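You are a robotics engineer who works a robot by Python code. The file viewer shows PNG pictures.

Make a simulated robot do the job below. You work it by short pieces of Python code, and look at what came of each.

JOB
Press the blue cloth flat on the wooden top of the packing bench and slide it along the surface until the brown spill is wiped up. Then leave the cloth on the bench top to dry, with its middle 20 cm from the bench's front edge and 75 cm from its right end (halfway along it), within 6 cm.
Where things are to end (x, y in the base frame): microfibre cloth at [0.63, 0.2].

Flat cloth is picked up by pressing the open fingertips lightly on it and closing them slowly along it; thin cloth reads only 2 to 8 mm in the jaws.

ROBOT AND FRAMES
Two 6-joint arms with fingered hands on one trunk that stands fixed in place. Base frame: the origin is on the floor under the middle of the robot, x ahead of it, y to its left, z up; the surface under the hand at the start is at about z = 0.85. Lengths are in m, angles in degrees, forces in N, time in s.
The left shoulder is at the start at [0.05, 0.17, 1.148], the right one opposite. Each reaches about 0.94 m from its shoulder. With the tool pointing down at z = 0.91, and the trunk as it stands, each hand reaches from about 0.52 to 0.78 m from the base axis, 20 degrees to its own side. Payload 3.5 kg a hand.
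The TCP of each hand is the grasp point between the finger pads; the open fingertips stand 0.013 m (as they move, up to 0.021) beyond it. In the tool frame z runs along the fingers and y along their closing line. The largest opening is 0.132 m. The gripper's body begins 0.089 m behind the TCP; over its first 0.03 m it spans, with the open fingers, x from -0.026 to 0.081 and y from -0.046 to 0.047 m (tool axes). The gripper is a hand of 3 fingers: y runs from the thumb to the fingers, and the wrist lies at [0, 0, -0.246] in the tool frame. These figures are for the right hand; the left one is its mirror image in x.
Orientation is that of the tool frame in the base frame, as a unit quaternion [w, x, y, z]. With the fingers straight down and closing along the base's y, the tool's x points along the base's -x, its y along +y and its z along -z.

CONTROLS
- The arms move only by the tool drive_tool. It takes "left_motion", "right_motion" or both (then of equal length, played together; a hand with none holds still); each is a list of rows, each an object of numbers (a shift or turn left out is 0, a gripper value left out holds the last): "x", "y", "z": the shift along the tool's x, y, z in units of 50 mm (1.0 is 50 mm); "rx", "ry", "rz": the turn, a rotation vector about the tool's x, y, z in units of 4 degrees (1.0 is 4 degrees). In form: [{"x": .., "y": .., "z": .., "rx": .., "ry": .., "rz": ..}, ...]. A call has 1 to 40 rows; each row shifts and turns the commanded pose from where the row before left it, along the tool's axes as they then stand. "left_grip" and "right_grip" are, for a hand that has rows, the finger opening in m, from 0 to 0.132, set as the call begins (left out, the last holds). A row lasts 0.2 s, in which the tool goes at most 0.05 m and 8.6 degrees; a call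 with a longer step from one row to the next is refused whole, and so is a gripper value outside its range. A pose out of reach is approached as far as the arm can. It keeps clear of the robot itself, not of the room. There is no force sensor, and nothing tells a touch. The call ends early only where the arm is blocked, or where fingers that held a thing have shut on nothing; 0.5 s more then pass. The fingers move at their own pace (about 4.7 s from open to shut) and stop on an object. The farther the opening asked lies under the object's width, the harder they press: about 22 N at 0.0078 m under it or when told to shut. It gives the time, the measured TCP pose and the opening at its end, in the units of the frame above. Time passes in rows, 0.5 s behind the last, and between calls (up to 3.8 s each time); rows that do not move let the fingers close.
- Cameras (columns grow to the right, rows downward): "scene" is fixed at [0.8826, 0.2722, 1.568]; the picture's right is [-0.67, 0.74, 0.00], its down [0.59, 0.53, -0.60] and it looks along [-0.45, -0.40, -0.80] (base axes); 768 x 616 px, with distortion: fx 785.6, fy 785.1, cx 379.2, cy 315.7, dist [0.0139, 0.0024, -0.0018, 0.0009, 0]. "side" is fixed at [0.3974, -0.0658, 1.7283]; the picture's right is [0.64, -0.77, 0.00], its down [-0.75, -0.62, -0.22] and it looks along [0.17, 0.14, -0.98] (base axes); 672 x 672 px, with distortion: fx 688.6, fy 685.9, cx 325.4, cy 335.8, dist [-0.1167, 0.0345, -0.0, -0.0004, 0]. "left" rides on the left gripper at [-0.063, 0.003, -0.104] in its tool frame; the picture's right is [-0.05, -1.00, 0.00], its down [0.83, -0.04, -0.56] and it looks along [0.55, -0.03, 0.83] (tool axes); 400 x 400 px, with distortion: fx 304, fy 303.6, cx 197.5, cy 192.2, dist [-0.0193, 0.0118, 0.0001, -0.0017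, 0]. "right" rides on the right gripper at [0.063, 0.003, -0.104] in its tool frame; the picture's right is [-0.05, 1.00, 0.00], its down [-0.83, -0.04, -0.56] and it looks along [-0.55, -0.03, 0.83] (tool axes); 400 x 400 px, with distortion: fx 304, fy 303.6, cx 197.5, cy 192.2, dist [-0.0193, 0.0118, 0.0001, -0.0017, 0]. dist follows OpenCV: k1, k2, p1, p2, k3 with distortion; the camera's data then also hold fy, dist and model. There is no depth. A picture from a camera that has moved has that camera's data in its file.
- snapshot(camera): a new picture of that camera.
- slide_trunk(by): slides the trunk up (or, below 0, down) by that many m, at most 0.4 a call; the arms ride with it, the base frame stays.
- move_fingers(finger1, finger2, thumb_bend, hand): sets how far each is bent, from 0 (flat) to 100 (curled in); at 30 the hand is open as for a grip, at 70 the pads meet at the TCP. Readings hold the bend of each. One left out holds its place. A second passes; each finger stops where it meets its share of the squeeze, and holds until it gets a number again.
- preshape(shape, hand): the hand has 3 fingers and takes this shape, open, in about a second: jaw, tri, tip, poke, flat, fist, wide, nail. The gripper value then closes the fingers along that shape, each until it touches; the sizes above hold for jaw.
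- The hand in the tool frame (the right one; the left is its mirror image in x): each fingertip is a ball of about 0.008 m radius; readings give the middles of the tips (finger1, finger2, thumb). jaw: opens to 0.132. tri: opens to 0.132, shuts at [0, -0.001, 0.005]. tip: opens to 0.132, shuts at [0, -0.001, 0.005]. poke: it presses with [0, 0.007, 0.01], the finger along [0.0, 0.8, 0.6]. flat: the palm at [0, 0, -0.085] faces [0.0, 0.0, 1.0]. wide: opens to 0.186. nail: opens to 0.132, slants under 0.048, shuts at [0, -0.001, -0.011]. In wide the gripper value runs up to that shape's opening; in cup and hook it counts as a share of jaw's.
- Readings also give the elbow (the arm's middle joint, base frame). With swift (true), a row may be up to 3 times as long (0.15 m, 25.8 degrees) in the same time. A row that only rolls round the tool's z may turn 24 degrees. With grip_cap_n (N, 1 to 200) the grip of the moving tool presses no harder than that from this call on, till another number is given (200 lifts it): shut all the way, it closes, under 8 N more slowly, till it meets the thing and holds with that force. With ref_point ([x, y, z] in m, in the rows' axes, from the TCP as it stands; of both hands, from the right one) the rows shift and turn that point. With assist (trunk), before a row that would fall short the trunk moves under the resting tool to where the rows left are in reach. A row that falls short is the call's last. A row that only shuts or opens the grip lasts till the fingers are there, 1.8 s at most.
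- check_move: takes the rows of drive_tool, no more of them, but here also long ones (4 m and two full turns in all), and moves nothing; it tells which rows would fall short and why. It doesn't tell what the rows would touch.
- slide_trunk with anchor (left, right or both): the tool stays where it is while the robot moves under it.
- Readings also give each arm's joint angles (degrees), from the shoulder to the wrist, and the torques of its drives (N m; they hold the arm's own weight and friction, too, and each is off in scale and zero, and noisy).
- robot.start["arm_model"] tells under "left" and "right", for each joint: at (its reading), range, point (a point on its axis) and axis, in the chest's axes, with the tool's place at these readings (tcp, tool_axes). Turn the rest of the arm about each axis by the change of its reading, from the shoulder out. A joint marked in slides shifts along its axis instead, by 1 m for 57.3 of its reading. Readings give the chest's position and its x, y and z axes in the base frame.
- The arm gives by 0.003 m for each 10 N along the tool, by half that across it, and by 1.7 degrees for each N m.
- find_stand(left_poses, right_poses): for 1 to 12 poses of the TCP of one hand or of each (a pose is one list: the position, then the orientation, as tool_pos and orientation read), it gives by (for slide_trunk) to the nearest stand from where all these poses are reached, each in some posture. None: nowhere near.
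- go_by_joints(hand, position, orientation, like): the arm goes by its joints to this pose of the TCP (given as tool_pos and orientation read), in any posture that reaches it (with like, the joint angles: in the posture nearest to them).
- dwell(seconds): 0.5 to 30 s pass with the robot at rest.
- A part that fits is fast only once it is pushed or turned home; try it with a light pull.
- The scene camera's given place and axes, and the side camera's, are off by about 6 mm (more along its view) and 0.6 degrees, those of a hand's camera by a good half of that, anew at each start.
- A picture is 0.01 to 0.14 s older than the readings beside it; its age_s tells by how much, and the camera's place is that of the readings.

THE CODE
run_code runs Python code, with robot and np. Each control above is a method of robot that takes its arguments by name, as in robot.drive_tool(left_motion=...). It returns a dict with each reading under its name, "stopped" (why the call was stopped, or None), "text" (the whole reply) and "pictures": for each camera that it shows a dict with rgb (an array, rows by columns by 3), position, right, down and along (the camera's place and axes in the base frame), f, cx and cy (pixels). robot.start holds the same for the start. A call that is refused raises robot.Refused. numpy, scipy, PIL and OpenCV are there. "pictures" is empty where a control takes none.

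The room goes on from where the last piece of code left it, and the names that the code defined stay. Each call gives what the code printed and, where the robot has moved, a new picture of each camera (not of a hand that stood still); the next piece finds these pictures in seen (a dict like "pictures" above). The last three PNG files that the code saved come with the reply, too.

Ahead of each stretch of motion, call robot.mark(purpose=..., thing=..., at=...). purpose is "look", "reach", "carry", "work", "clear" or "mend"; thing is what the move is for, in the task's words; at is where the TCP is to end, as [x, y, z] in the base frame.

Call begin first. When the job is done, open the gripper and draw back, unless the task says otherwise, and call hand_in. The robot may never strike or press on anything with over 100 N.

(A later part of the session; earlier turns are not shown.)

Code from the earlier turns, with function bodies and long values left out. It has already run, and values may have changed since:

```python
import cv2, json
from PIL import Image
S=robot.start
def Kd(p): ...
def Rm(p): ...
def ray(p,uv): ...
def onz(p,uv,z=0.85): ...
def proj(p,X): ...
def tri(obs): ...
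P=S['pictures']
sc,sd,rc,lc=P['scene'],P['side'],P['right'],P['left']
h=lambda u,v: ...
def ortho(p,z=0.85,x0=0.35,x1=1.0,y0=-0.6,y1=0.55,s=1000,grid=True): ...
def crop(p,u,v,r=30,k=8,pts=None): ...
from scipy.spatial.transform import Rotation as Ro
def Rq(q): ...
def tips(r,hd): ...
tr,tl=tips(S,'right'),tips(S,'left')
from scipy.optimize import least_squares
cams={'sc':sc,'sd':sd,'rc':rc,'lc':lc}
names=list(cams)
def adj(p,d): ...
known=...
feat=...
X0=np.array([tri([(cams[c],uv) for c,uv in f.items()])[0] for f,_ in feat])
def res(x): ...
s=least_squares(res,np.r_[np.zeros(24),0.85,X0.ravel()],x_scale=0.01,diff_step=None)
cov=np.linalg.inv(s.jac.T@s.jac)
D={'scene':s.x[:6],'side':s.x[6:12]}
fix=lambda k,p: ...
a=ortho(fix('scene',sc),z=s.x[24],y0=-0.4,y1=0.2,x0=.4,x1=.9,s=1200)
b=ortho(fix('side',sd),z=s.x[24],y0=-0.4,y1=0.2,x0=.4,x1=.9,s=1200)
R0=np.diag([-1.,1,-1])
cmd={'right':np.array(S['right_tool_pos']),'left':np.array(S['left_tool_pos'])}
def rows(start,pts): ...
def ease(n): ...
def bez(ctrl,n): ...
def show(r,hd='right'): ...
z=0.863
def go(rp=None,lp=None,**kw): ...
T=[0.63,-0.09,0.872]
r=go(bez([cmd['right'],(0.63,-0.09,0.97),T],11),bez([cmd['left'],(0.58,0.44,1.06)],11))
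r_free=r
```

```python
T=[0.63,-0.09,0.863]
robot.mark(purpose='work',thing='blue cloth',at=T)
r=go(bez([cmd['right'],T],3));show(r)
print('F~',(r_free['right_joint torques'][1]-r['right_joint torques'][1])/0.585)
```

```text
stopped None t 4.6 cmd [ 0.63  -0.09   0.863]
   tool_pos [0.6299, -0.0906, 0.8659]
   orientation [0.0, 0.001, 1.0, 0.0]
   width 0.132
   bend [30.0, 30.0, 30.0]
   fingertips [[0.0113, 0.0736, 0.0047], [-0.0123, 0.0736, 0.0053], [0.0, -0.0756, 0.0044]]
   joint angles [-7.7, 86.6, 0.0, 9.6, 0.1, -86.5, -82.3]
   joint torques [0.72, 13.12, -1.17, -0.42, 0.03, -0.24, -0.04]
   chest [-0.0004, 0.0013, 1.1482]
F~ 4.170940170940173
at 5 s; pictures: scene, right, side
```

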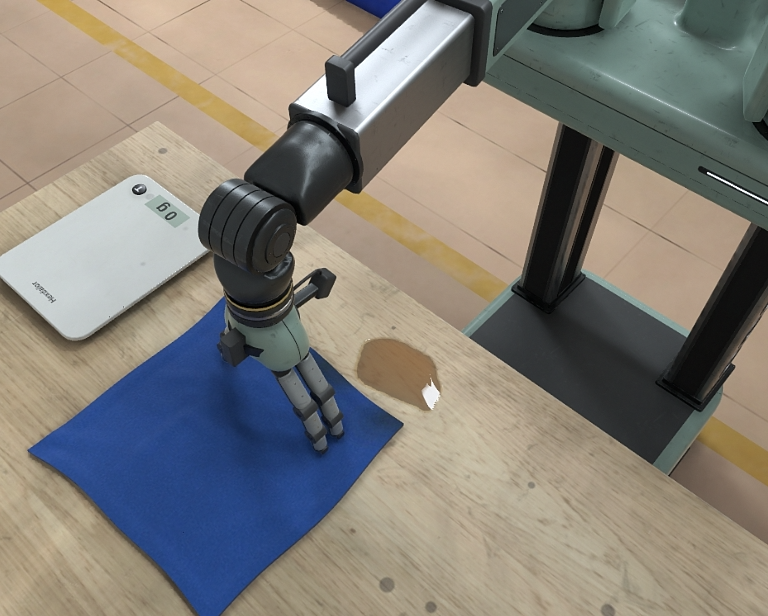

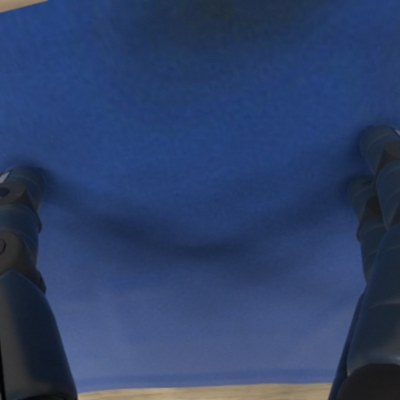

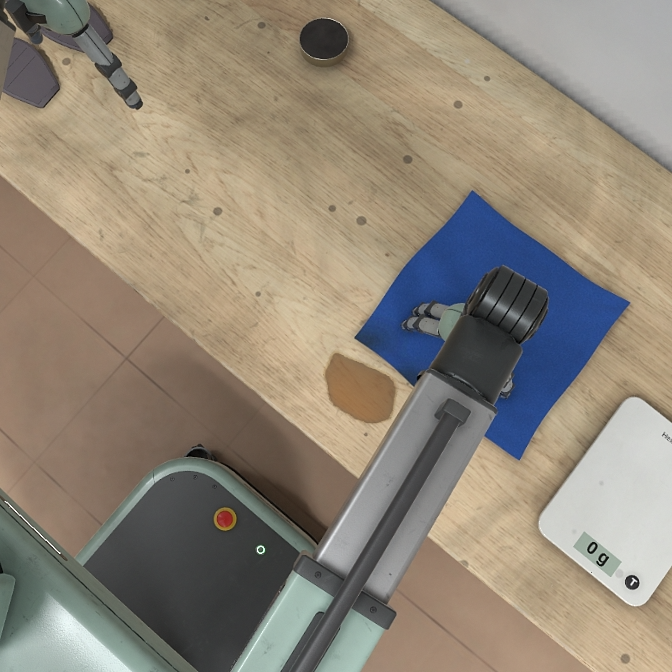

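```python
zw=0.8615
T=[0.51,-0.115,zw]
robot.mark(purpose='work',thing='brown spill',at=T)
pts=bez([cmd['right'],(0.57,-0.115,zw),T],12)
for p in pts:p[2]=zw
r=go(pts);show(r)
def maps(r=None,y0=-0.4,y1=0.4):
    ps={k:(r['pictures'][k] if r and k in r['pictures'] else robot.snapshot(camera=k)['pictures'][k]) for k in ['scene','side']}
    Image.fromarray(np.hstack([ortho(fix(k,ps[k]),z=0.851,y0=y0,y1=y1,x0=.38,x1=.9,s=1000) for k in ps])).save('o1.png');return ps
ps=maps(r)
```

```text
stopped None t 7.6 cmd [ 0.51   -0.115   0.8615]
   tool_pos [0.5106, -0.1153, 0.8649]
   orientation [0.002, 0.0, 1.0, 0.002]
   width 0.1314
   bend [30.0, 30.0, 28.0]
   fingertips [[0.0122, 0.0732, 0.0067], [-0.0123, 0.0736, 0.0053], [-0.0006, -0.0755, 0.0041]]
   joint angles [-6.5, 85.6, 0.0, 2.6, 0.2, -85.4, -83.4]
   joint torques [0.45, 8.09, -1.19, -2.57, 0.05, -0.88, -0.1]
   chest [-0.0006, 0.0012, 1.1482]
at 8 s; pictures: scene, right, side, o1.png
```

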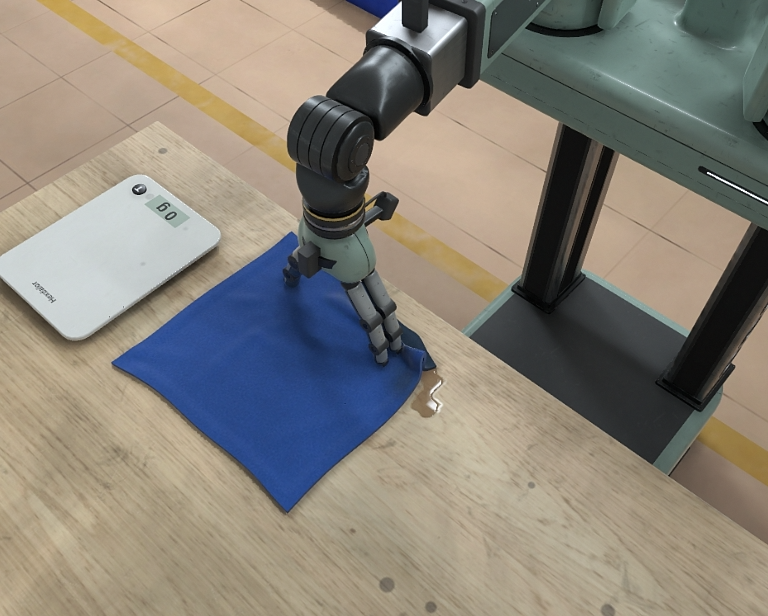

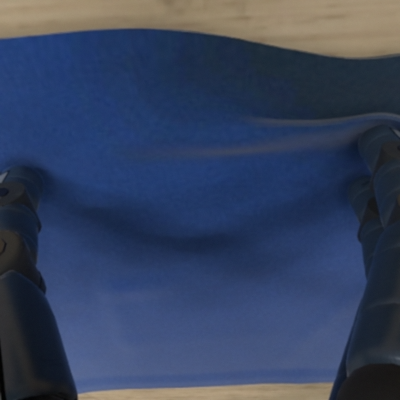

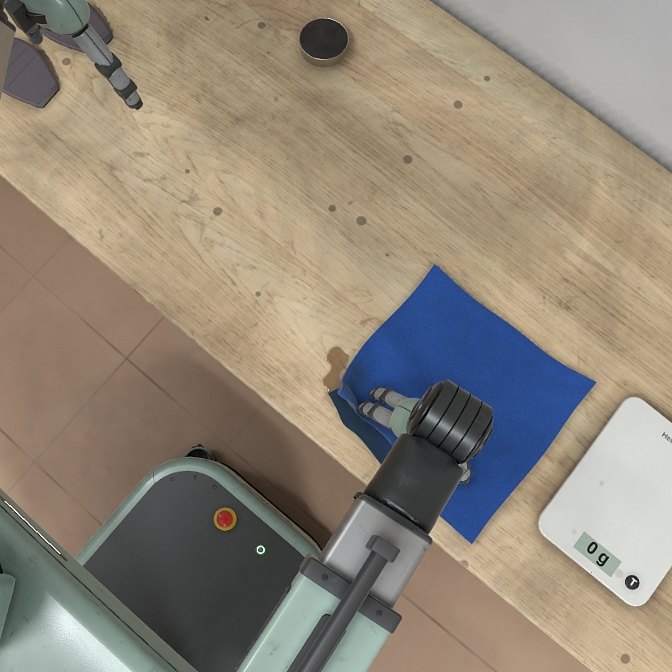

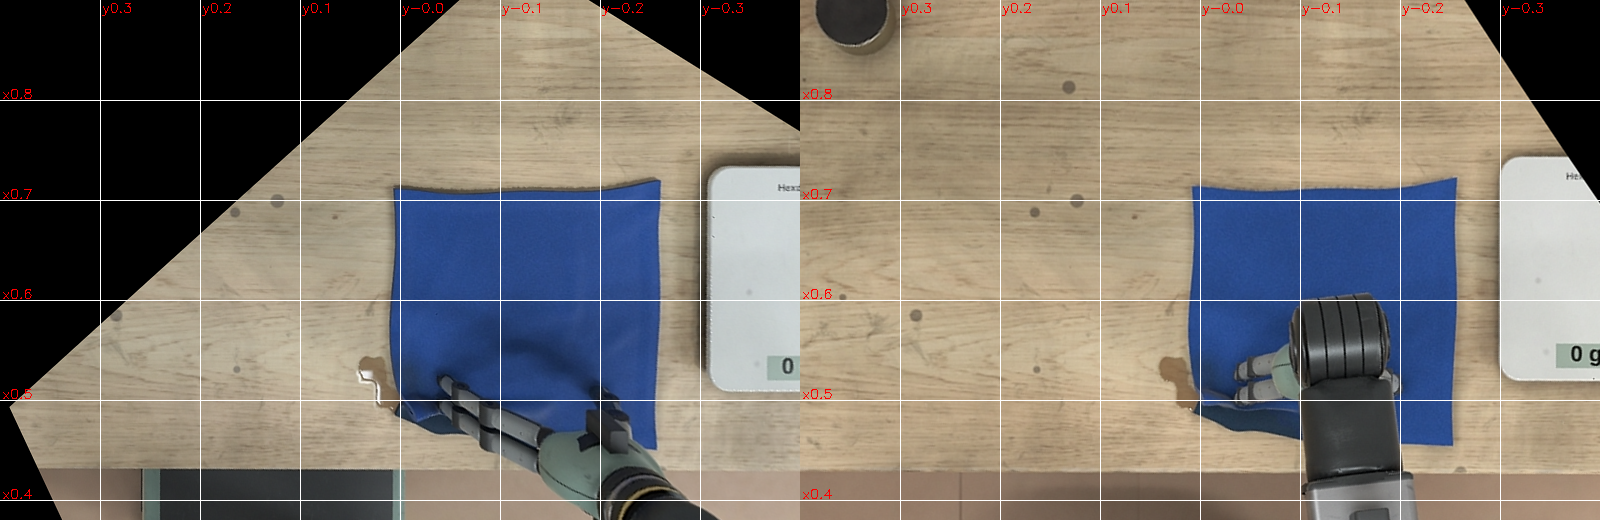

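```python
Image.fromarray(np.hstack([crop(ps['scene'],400,365,66,6),crop(ps['side'],365,400,66,6)])).save('c2.png')
```

```text
at 8 s; pictures: c2.png
```

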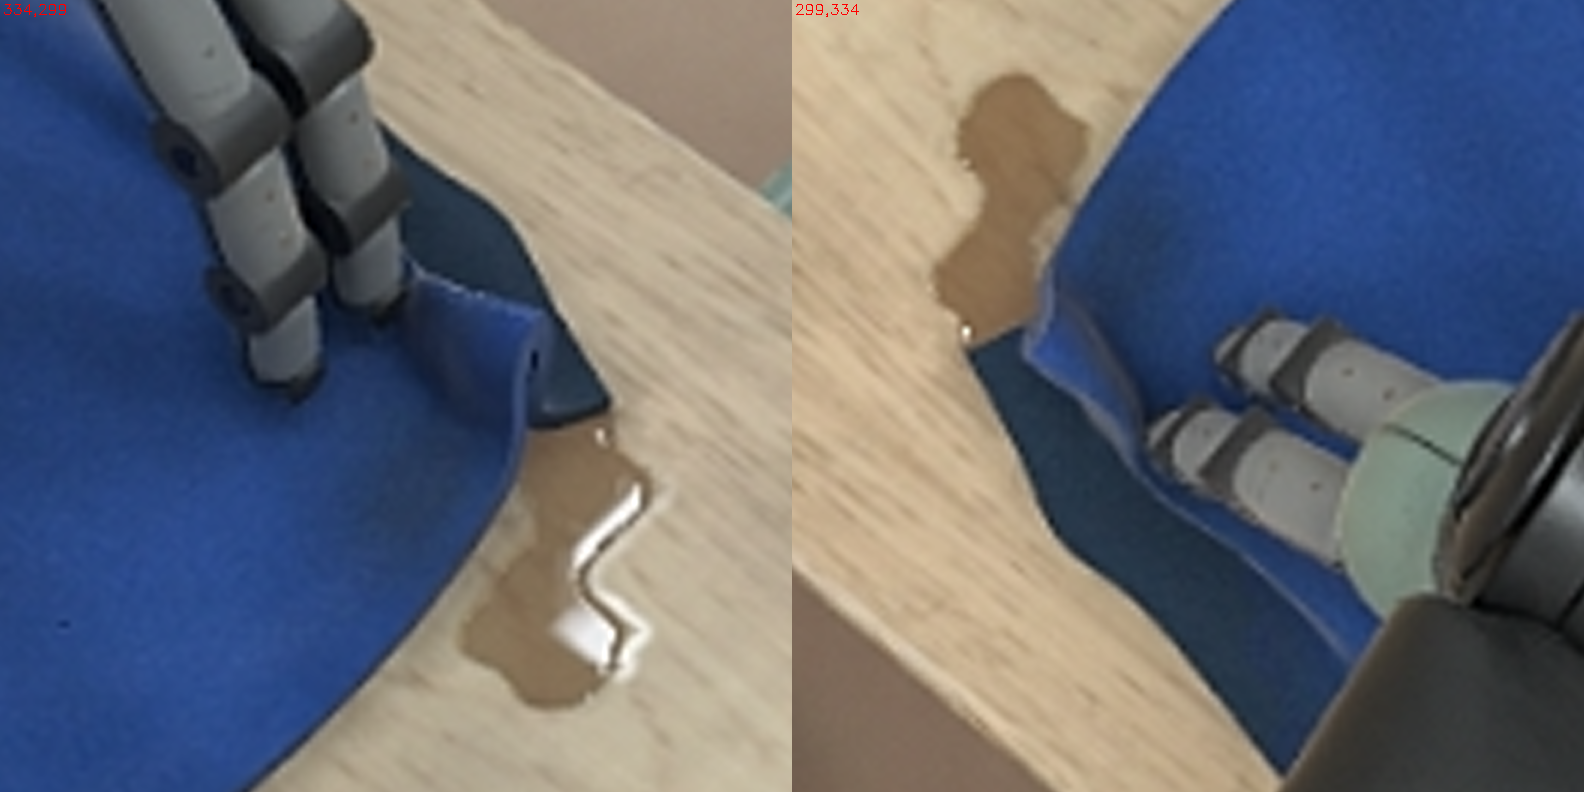

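```python
def trap(n,k=2):
    v=np.minimum(1,np.minimum(np.arange(n)+.5,np.arange(n)[::-1]+.5)/k);return np.cumsum(v)/v.sum()
from scipy.interpolate import CubicSpline
def path(wp,speed):
    wp=np.array(wp,float);d=np.r_[0,np.cumsum(np.linalg.norm(np.diff(wp,axis=0),axis=1))]
    c=CubicSpline(d,wp,bc_type='natural')(np.linspace(0,d[-1],500));L=np.r_[0,np.cumsum(np.linalg.norm(np.diff(c,axis=0),axis=1))]
    n=int(np.ceil(L[-1]/speed/0.2))+2
    return [np.array([np.interp(t*L[-1],L,c[:,i]) for i in range(3)]) for t in trap(n)]
T=[0.515,0.14,zw]
robot.mark(purpose='work',thing='brown spill',at=T)
pts=path([cmd['right'],(0.524,-0.06,zw),(0.518,0.04,zw),T],0.06);print(len(pts))
r=go(pts);show(r);ps=maps(r)
Image.fromarray(np.hstack([crop(ps['scene'],400,365,100,4),crop(ps['side'],355,380,100,4)])).save('c2.png')
```

```text
24
stopped None t 13.1 cmd [0.515  0.14   0.8615]
   tool_pos [0.5158, 0.1387, 0.8644]
   orientation [0.001, 0.0, 1.0, 0.002]
   width 0.1316
   bend [30.0, 30.0, 30.0]
   fingertips [[0.0114, 0.0741, 0.0061], [-0.0115, 0.074, 0.0067], [-0.0005, -0.0752, 0.004]]
   joint angles [-33.5, 86.4, 0.0, 8.0, 0.1, -86.2, -56.5]
   joint torques [-0.42, 10.98, -1.18, 0.84, 0.54, 0.14, -0.07]
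   chest [-0.0007, 0.0012, 1.1481]
at 13 s; pictures: scene, right, side, o1.png, c2.png
```

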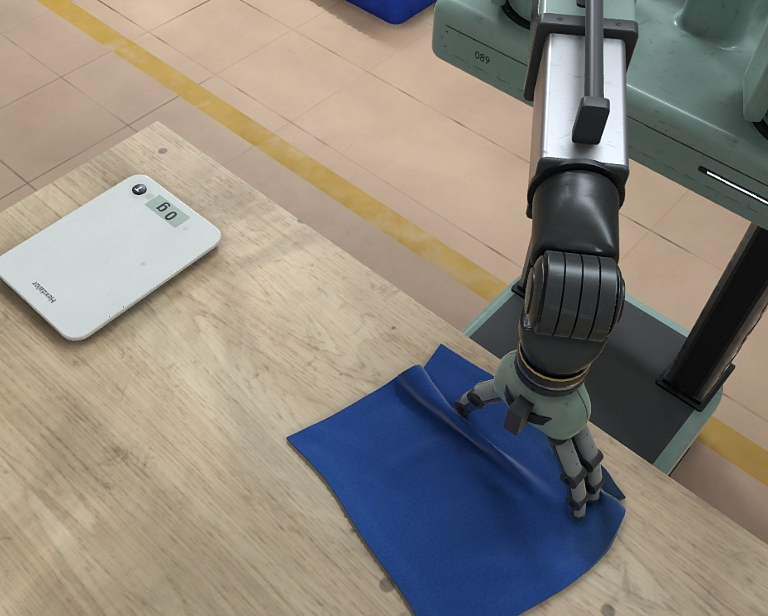

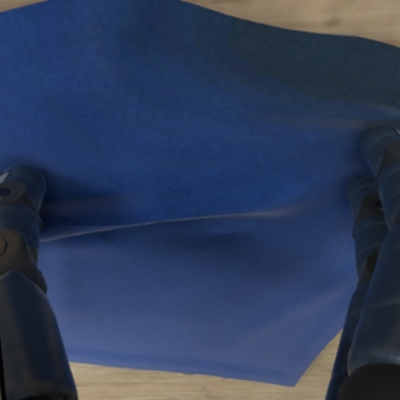

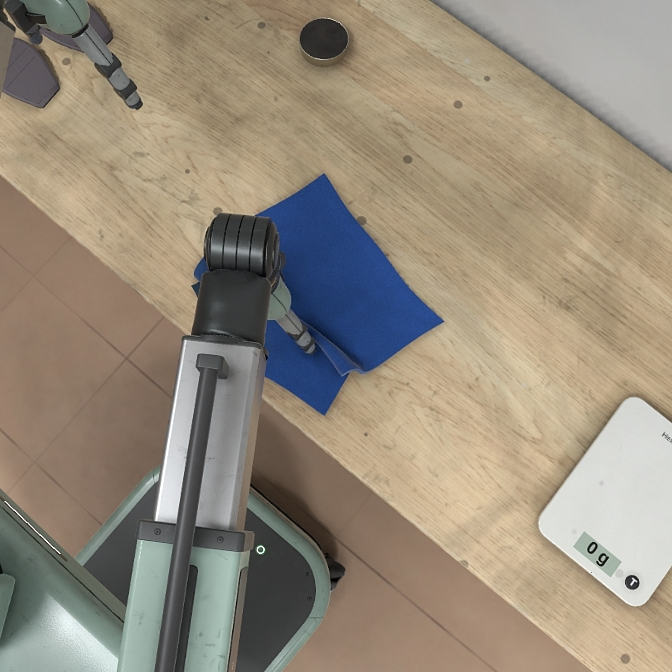

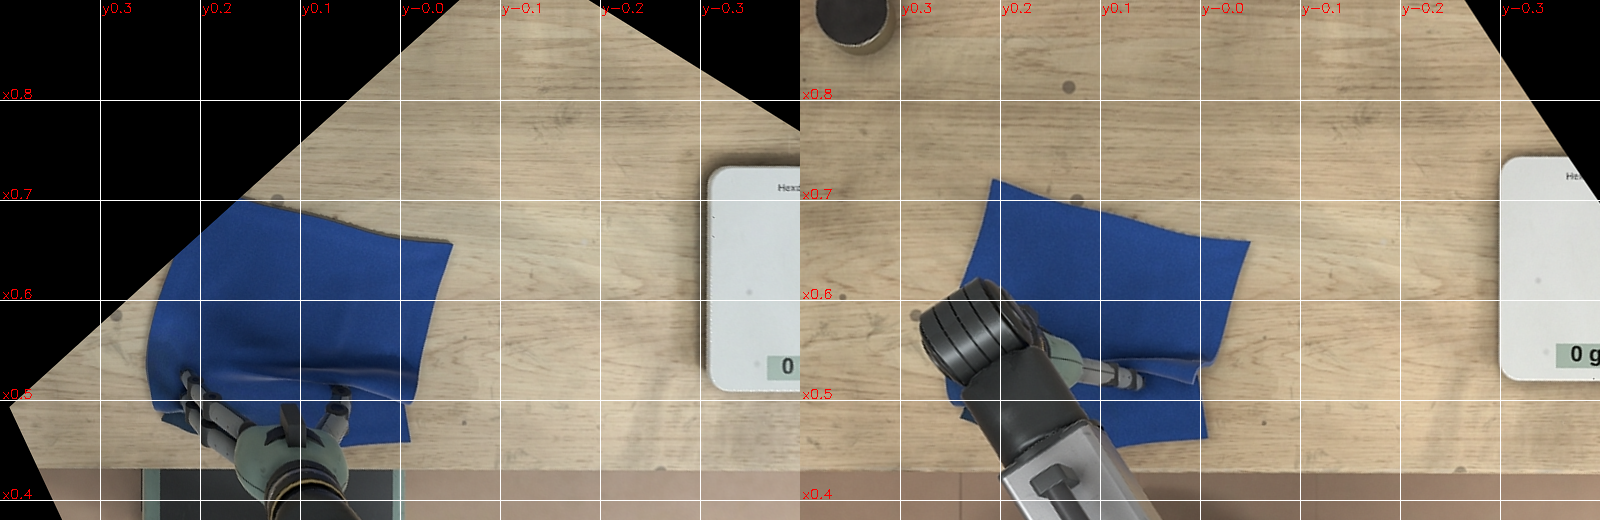

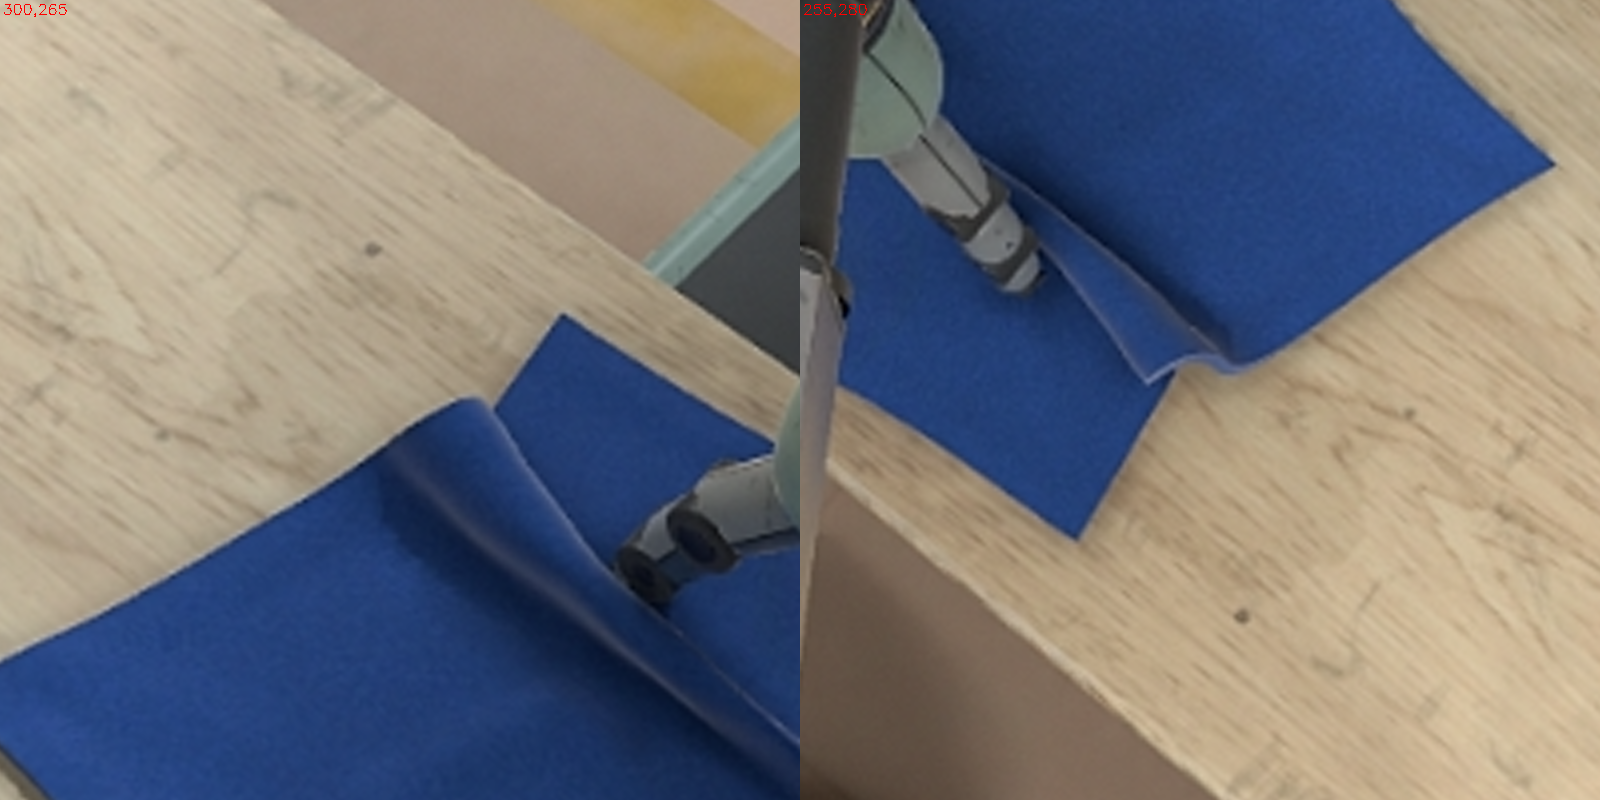

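```python
T=[0.508,0.215,zw]
robot.mark(purpose='work',thing='brown spill',at=T)
r=go(path([cmd['right'],T],0.06));show(r);ps=maps(r)
Image.fromarray(np.hstack([crop(ps['scene'],420,385,100,4),crop(ps['side'],335,360,100,4)])).save('c2.png')
```

```text
stopped None t 15.5 cmd [0.508  0.215  0.8615]
   tool_pos [0.5104, 0.213, 0.8643]
   orientation [0.0, 0.001, 1.0, 0.0]
   width 0.1316
   bend [30.0, 30.0, 30.0]
   fingertips [[0.0114, 0.0741, 0.0061], [-0.0123, 0.0742, 0.0047], [-0.0002, -0.0763, 0.0038]]
   joint angles [-39.8, 86.6, 0.0, 10.2, 0.1, -86.4, -50.2]
   joint torques [-0.5, 12.04, -1.18, 1.58, 0.36, 0.1, -0.02]
   chest [-0.0007, 0.0013, 1.1481]
at 16 s; pictures: scene, right, side, o1.png, c2.png
```

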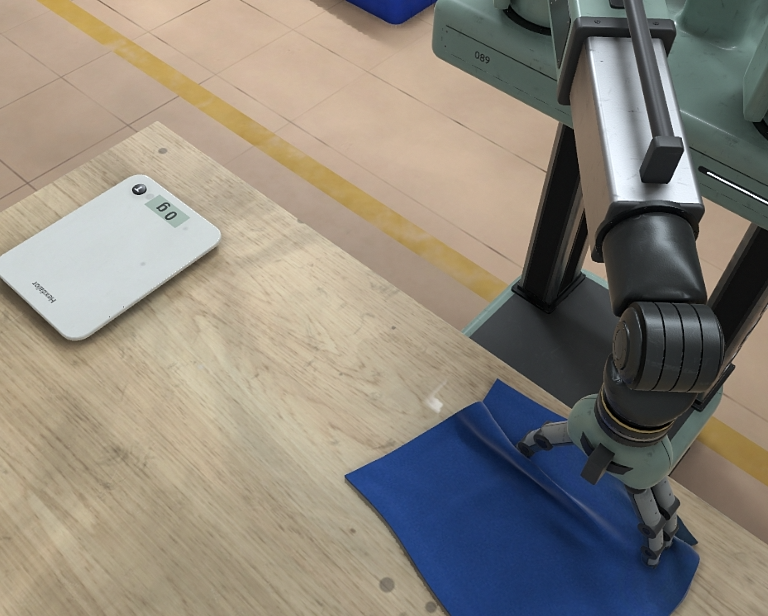

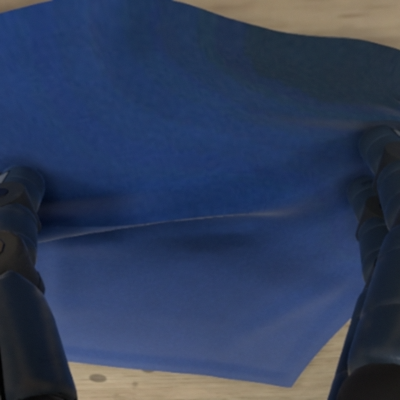

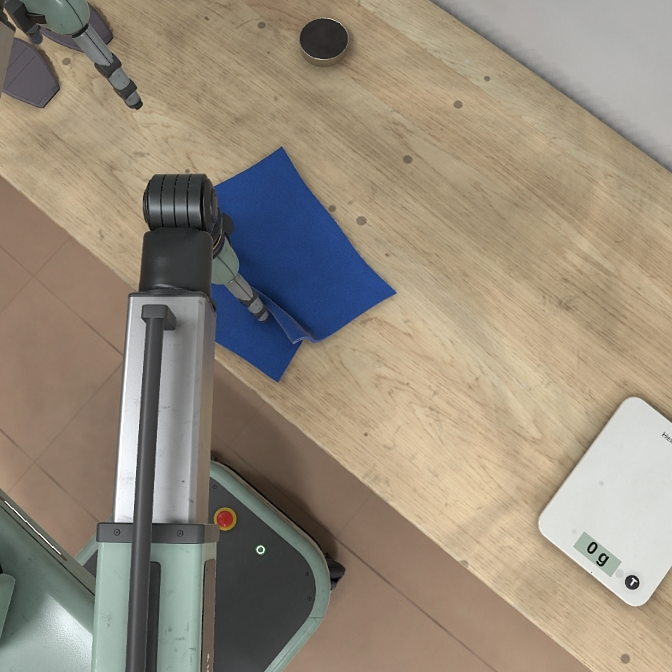

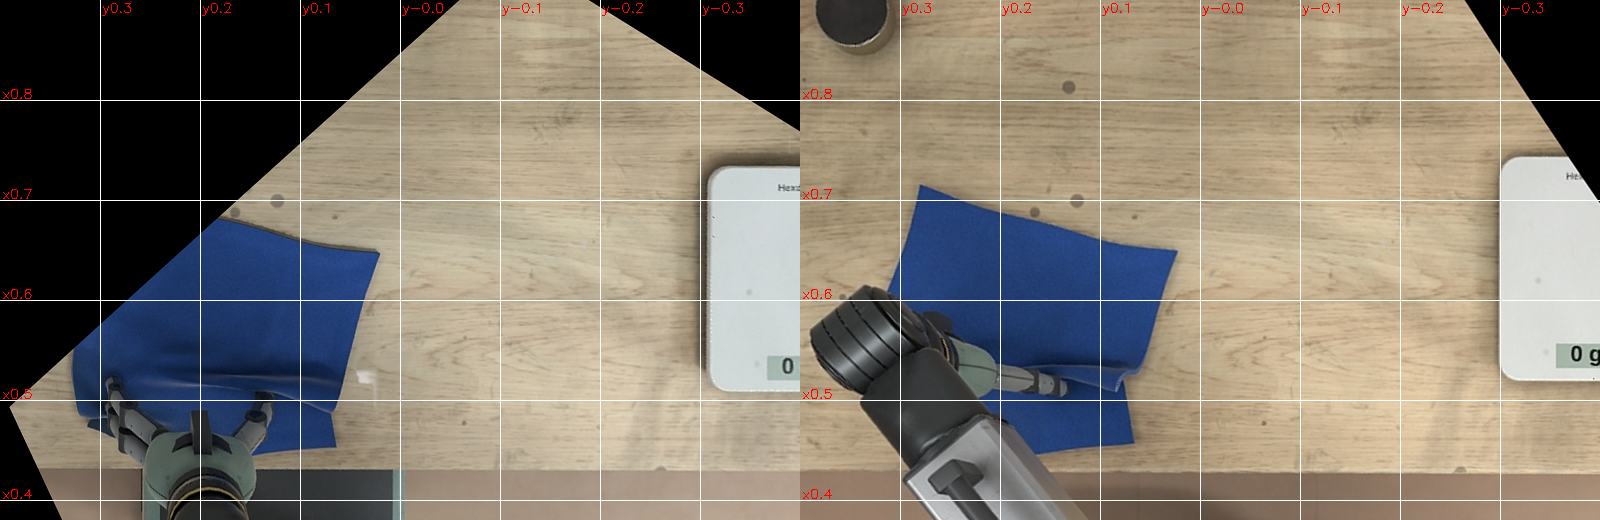

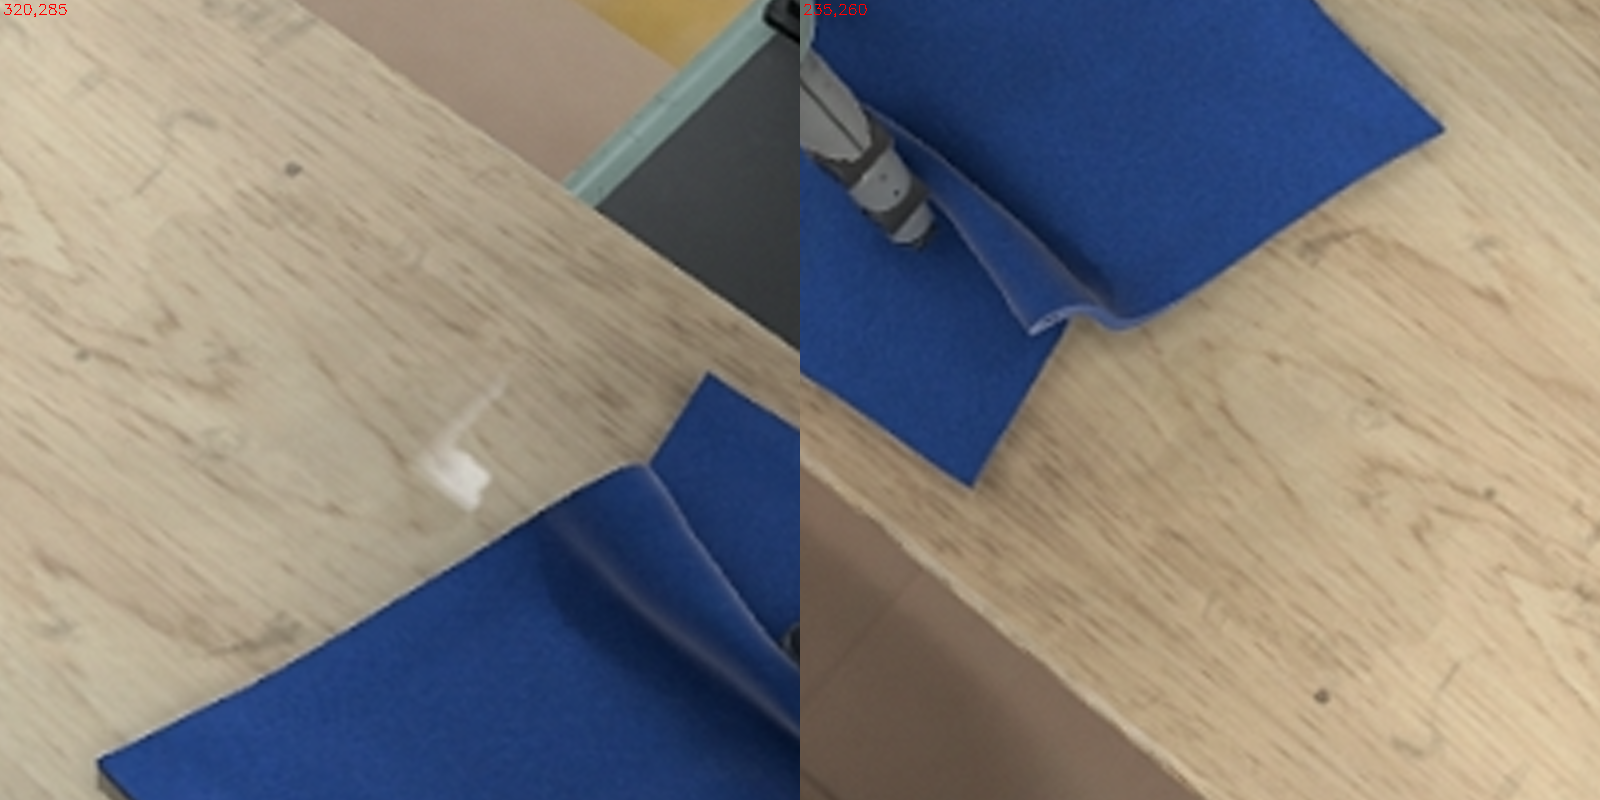

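```python
def avg(k,n=4):
    L=[robot.snapshot(camera=k) for _ in range(n)];p=dict(L[0]['pictures'][k]);p['rgb']=np.mean([l['pictures'][k]['rgb'] for l in L],0).astype('f4');print(k,L[-1].get('clock'));return p
A={k:avg(k) for k in ['scene','side']}
kw=dict(z=0.851,y0=-0.14,y1=0.1,x0=.43,x1=.6,s=3000,grid=False)
def O(k,p): return ortho(fix(k,p),**kw).astype('f4')
out=[]
for k in A:
    a=O(k,A[k]);b=O(k,P[k])
    m=np.median(a[:,250:].reshape(-1,3),0)
    e=np.clip((cv2.GaussianBlur(a,(0,0),2)-m)*4+128,0,255)
    rt=cv2.GaussianBlur(a,(0,0),3)/cv2.GaussianBlur(b,(0,0),3);rt/=np.median(rt[400:480,300:].reshape(-1,3),0)
    out.append(np.hstack([e,np.clip((rt-1)*1000+128,0,255)]))
Image.fromarray(np.vstack(out).astype('u1')).save('d.png')
```

```text
scene None
side None
at 16 s; pictures: d.png
```

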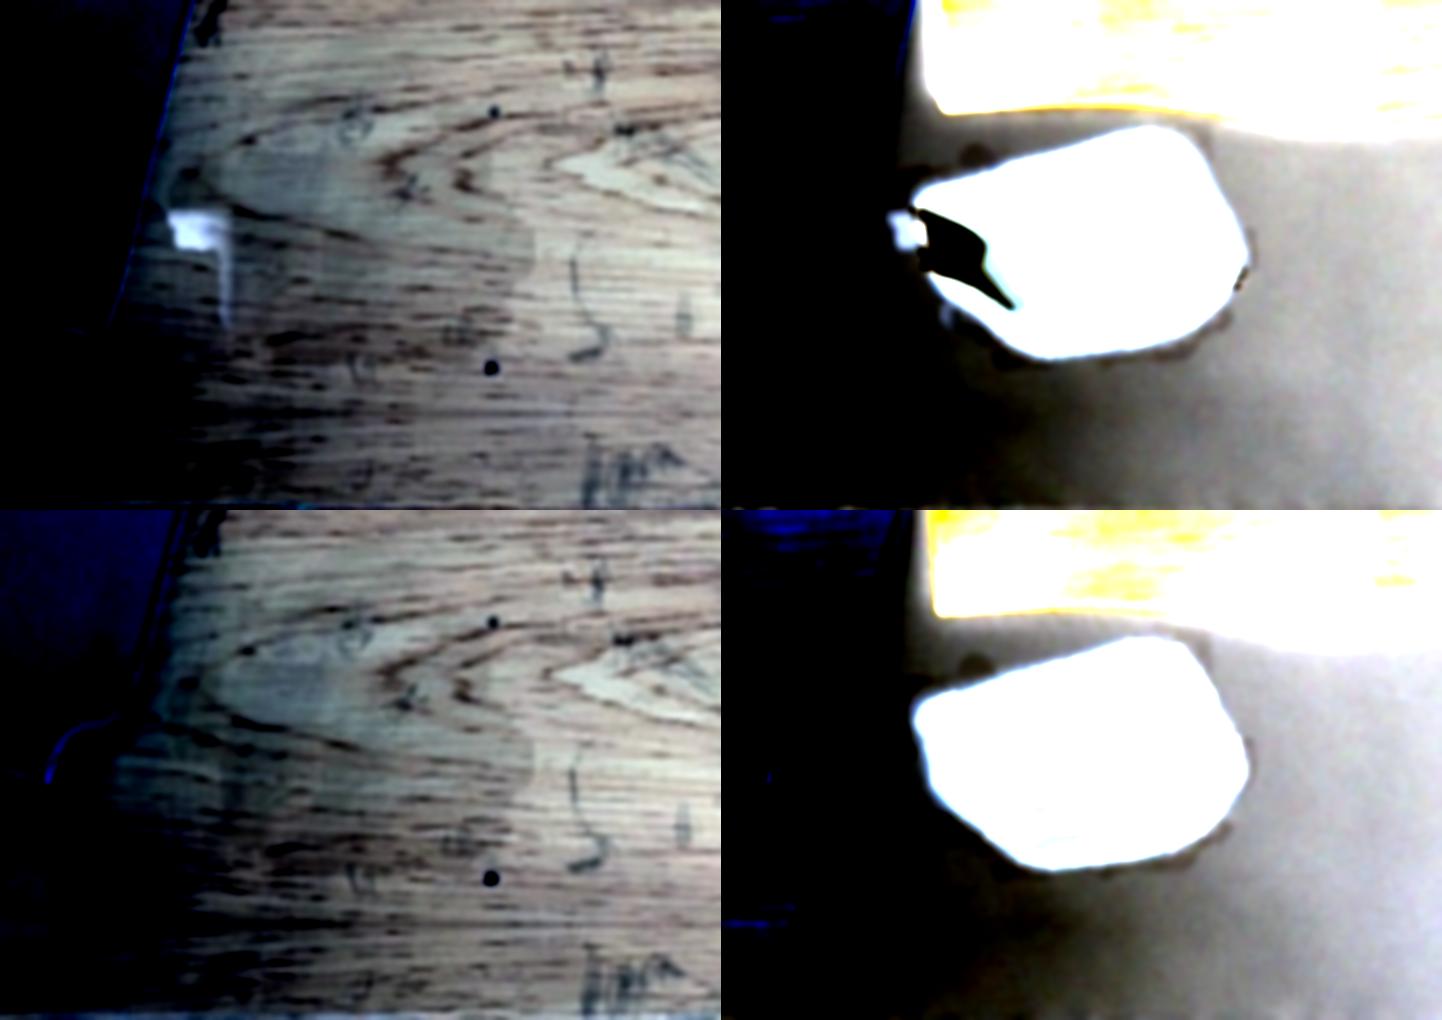

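```python
r=robot.dwell(seconds=8);print(r['clock'])
B={k:avg(k) for k in ['scene','side']}
out=[]
for k in A:
    a=O(k,B[k]);b=O(k,A[k])
    m=np.median(a[:,250:].reshape(-1,3),0)
    e=np.clip((cv2.GaussianBlur(a,(0,0),2)-m)*4+128,0,255)
    rt=cv2.GaussianBlur(a,(0,0),3)/cv2.GaussianBlur(b,(0,0),3);rt/=np.median(rt[400:480,300:].reshape(-1,3),0)
    out.append(np.hstack([e,np.clip((rt-1)*3000+128,0,255)]))
    print(k,rt[180:320,280:460].mean((0,1)),a[220:240,185:210].mean((0,1)),b[220:240,185:210].mean((0,1)))
Image.fromarray(np.vstack(out).astype('u1')).save('d.png')
```

```text
23.5
scene None
side None
scene [1.0217433 1.025203  1.0298574] [185.89723 179.77104 166.69926] [202.5125  198.42769 189.75092]
side [1.0209717 1.0244908 1.0316324] [167.26932 149.12173 118.59843] [164.20143 145.1537  114.3301 ]
at 24 s; pictures: scene, side, d.png
```

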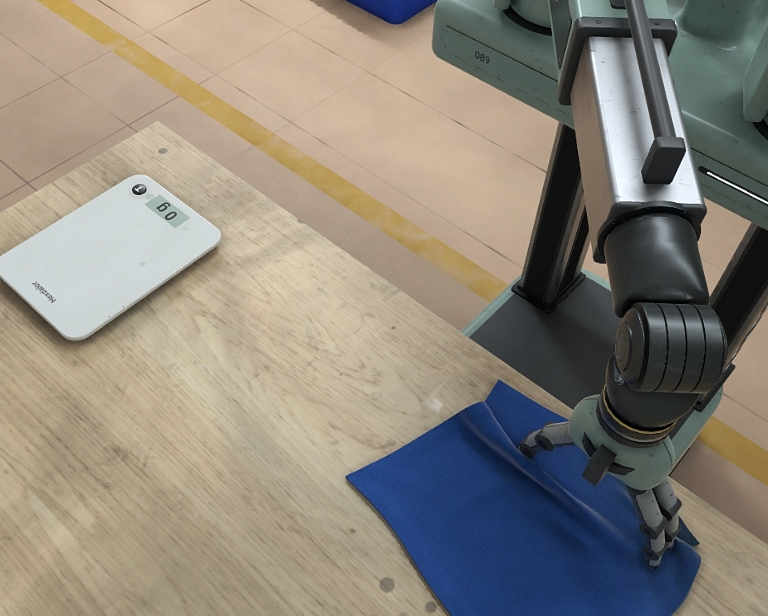

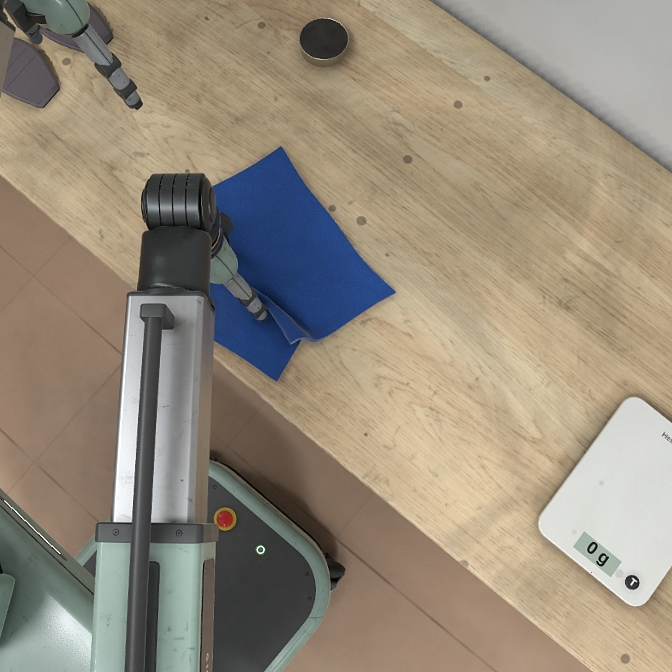

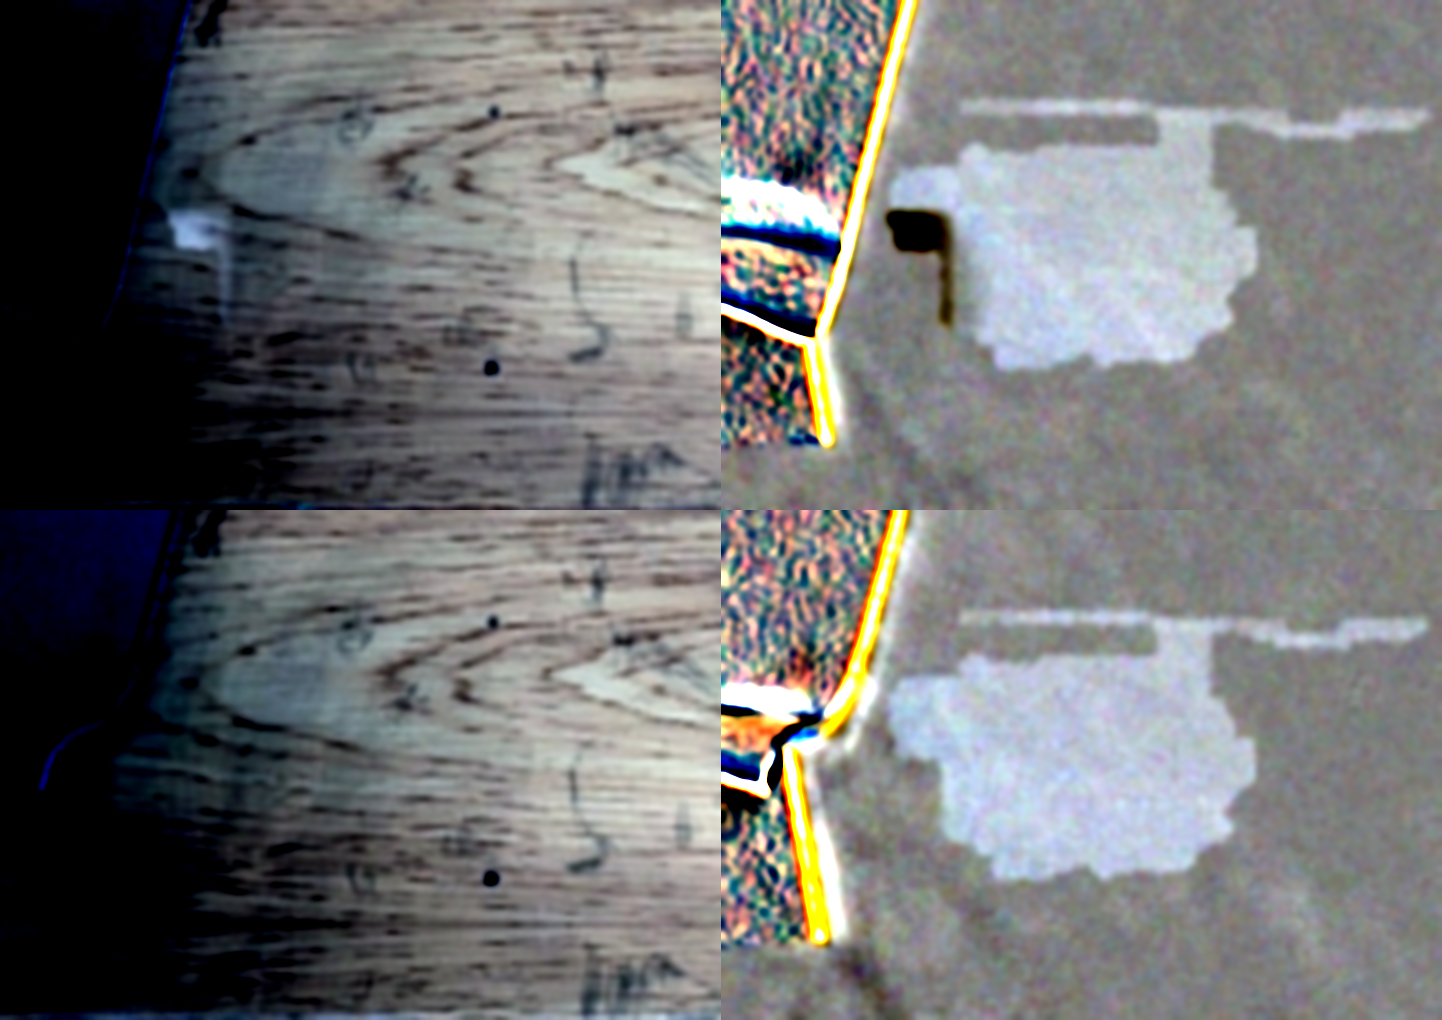

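```python
cmd['left']=np.array([0.578,0.4403,1.063]);yaw={'left':0.,'right':0.}
def rowsy(start,y0,pts,ys):
    out=[];p=np.array(start,float);a=y0
    for q,b in zip(pts,ys):
        R=Ro.from_euler('z',a,degrees=True).as_matrix()@R0
        d=R.T@(np.array(q)-p)/0.05;out.append(dict(x=float(d[0]),y=float(d[1]),z=float(d[2]),rz=float(-(b-a)/4)));p=np.array(q,float);a=b
    return out
sdp=fix('side',seen['side']);c1=onz(sdp,(280.5,147),0.854);c2=onz(sdp,(395.5,292),0.854)
e=c1-c2;th=np.degrees(np.arctan2(-e[0],e[1]));G=(c1+c2)/2-0.05*np.array([np.cos(np.radians(th)),np.sin(np.radians(th)),0]);print(c1,c2,th,G)
c=cmd['right'];TR=(0.53,-0.15,1.02)
rp=bez([c,c+(0,0,0.10),c+(0,0,0.16),TR],15);rp+=[rp[-1]]*3
TL=(G[0],G[1],0.872)
lp=[cmd['left']]*6+bez([cmd['left'],(G[0],G[1],1.0),TL],12);ly=[0]*6+list(ease(12)*th)
print([round(float(np.linalg.norm((a-b)[:2])),3) for a,b in zip(rp,lp)])
RM=rows(c,rp);LM=rowsy(cmd['left'],0,lp,ly)
print(max(np.linalg.norm([m['x'],m['y'],m['z']]) for m in RM+LM))
print(robot.check_move(right_motion=RM+[{'x':0}],left_motion=LM+rowsy(TL,th,[(0.72,0.2,0.863)],[2]))['text'])
```

```text
[0.71273681 0.27899984 0.854     ] [0.64855795 0.02359424 0.854     ] -14.105360144112929 [0.63215492 0.16348233 0.854     ]
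[0.236, 0.236, 0.236, 0.238, 0.242, 0.251, 0.258, 0.257, 0.257, 0.263, 0.276, 0.296, 0.317, 0.333, 0.336, 0.331, 0.33, 0.33]
1.1620057424649763
every row is in reach
left fingertips at the last pose, as now bent (base frame): [[0.73, 0.274, 0.857], [0.706, 0.274, 0.857], [0.723, 0.125, 0.858]]
right fingertips at the last pose, as now bent (base frame): [[0.518, -0.077, 1.016], [0.542, -0.077, 1.016], [0.531, -0.226, 1.017]]
at 24 s; pictures: scene, side
```

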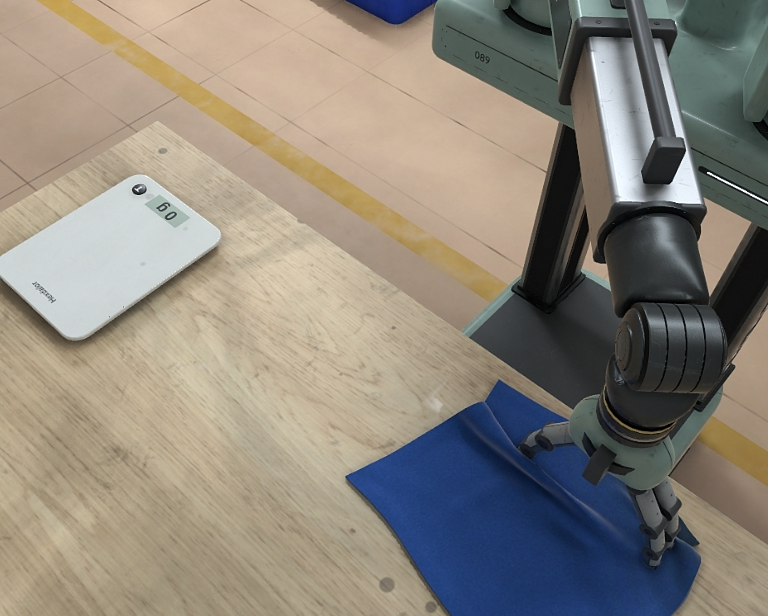

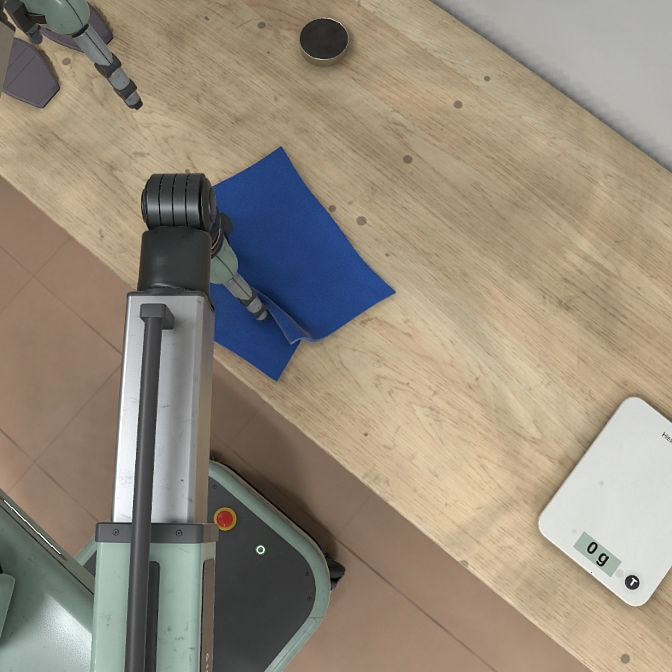

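```python
def bezL(ctrl,n,k=3):
    c=[]
    for t in np.linspace(0,1,400):
        q=np.array(ctrl,float)
        while len(q)>1:q=q[:-1]*(1-t)+q[1:]*t
        c.append(q[0])
    c=np.array(c);L=np.r_[0,np.cumsum(np.linalg.norm(np.diff(c,axis=0),axis=1))]
    return [np.array([np.interp(t*L[-1],L,c[:,i]) for i in range(3)]) for t in trap(n,k)]
c=cmd['right'];TR=[0.54,-0.16,1.01]
robot.mark(purpose='clear',thing='blue cloth',at=TR)
r=go(bezL([c,c+(0,0,0.12),c+(0,0,0.15),TR],14,4));show(r);ps=maps(r)
```

```text
stopped None t 26.8 cmd [ 0.54 -0.16  1.01]
   tool_pos [0.5406, -0.1606, 1.0123]
   orientation [0.0, 0.0, 1.0, 0.0]
   width 0.1319
   bend [29.0, 29.0, 30.0]
   fingertips [[0.0122, 0.0739, 0.0061], [-0.0125, 0.0746, 0.0045], [0.0, -0.0749, 0.0033]]
   joint angles [-1.1, 102.7, 0.0, 4.7, 0.1, -102.7, -88.9]
   joint torques [0.87, 12.76, -1.21, 6.1, -0.09, -0.15, -0.05]
   chest [-0.0003, 0.0012, 1.1481]
at 27 s; pictures: scene, right, side, o1.png
```

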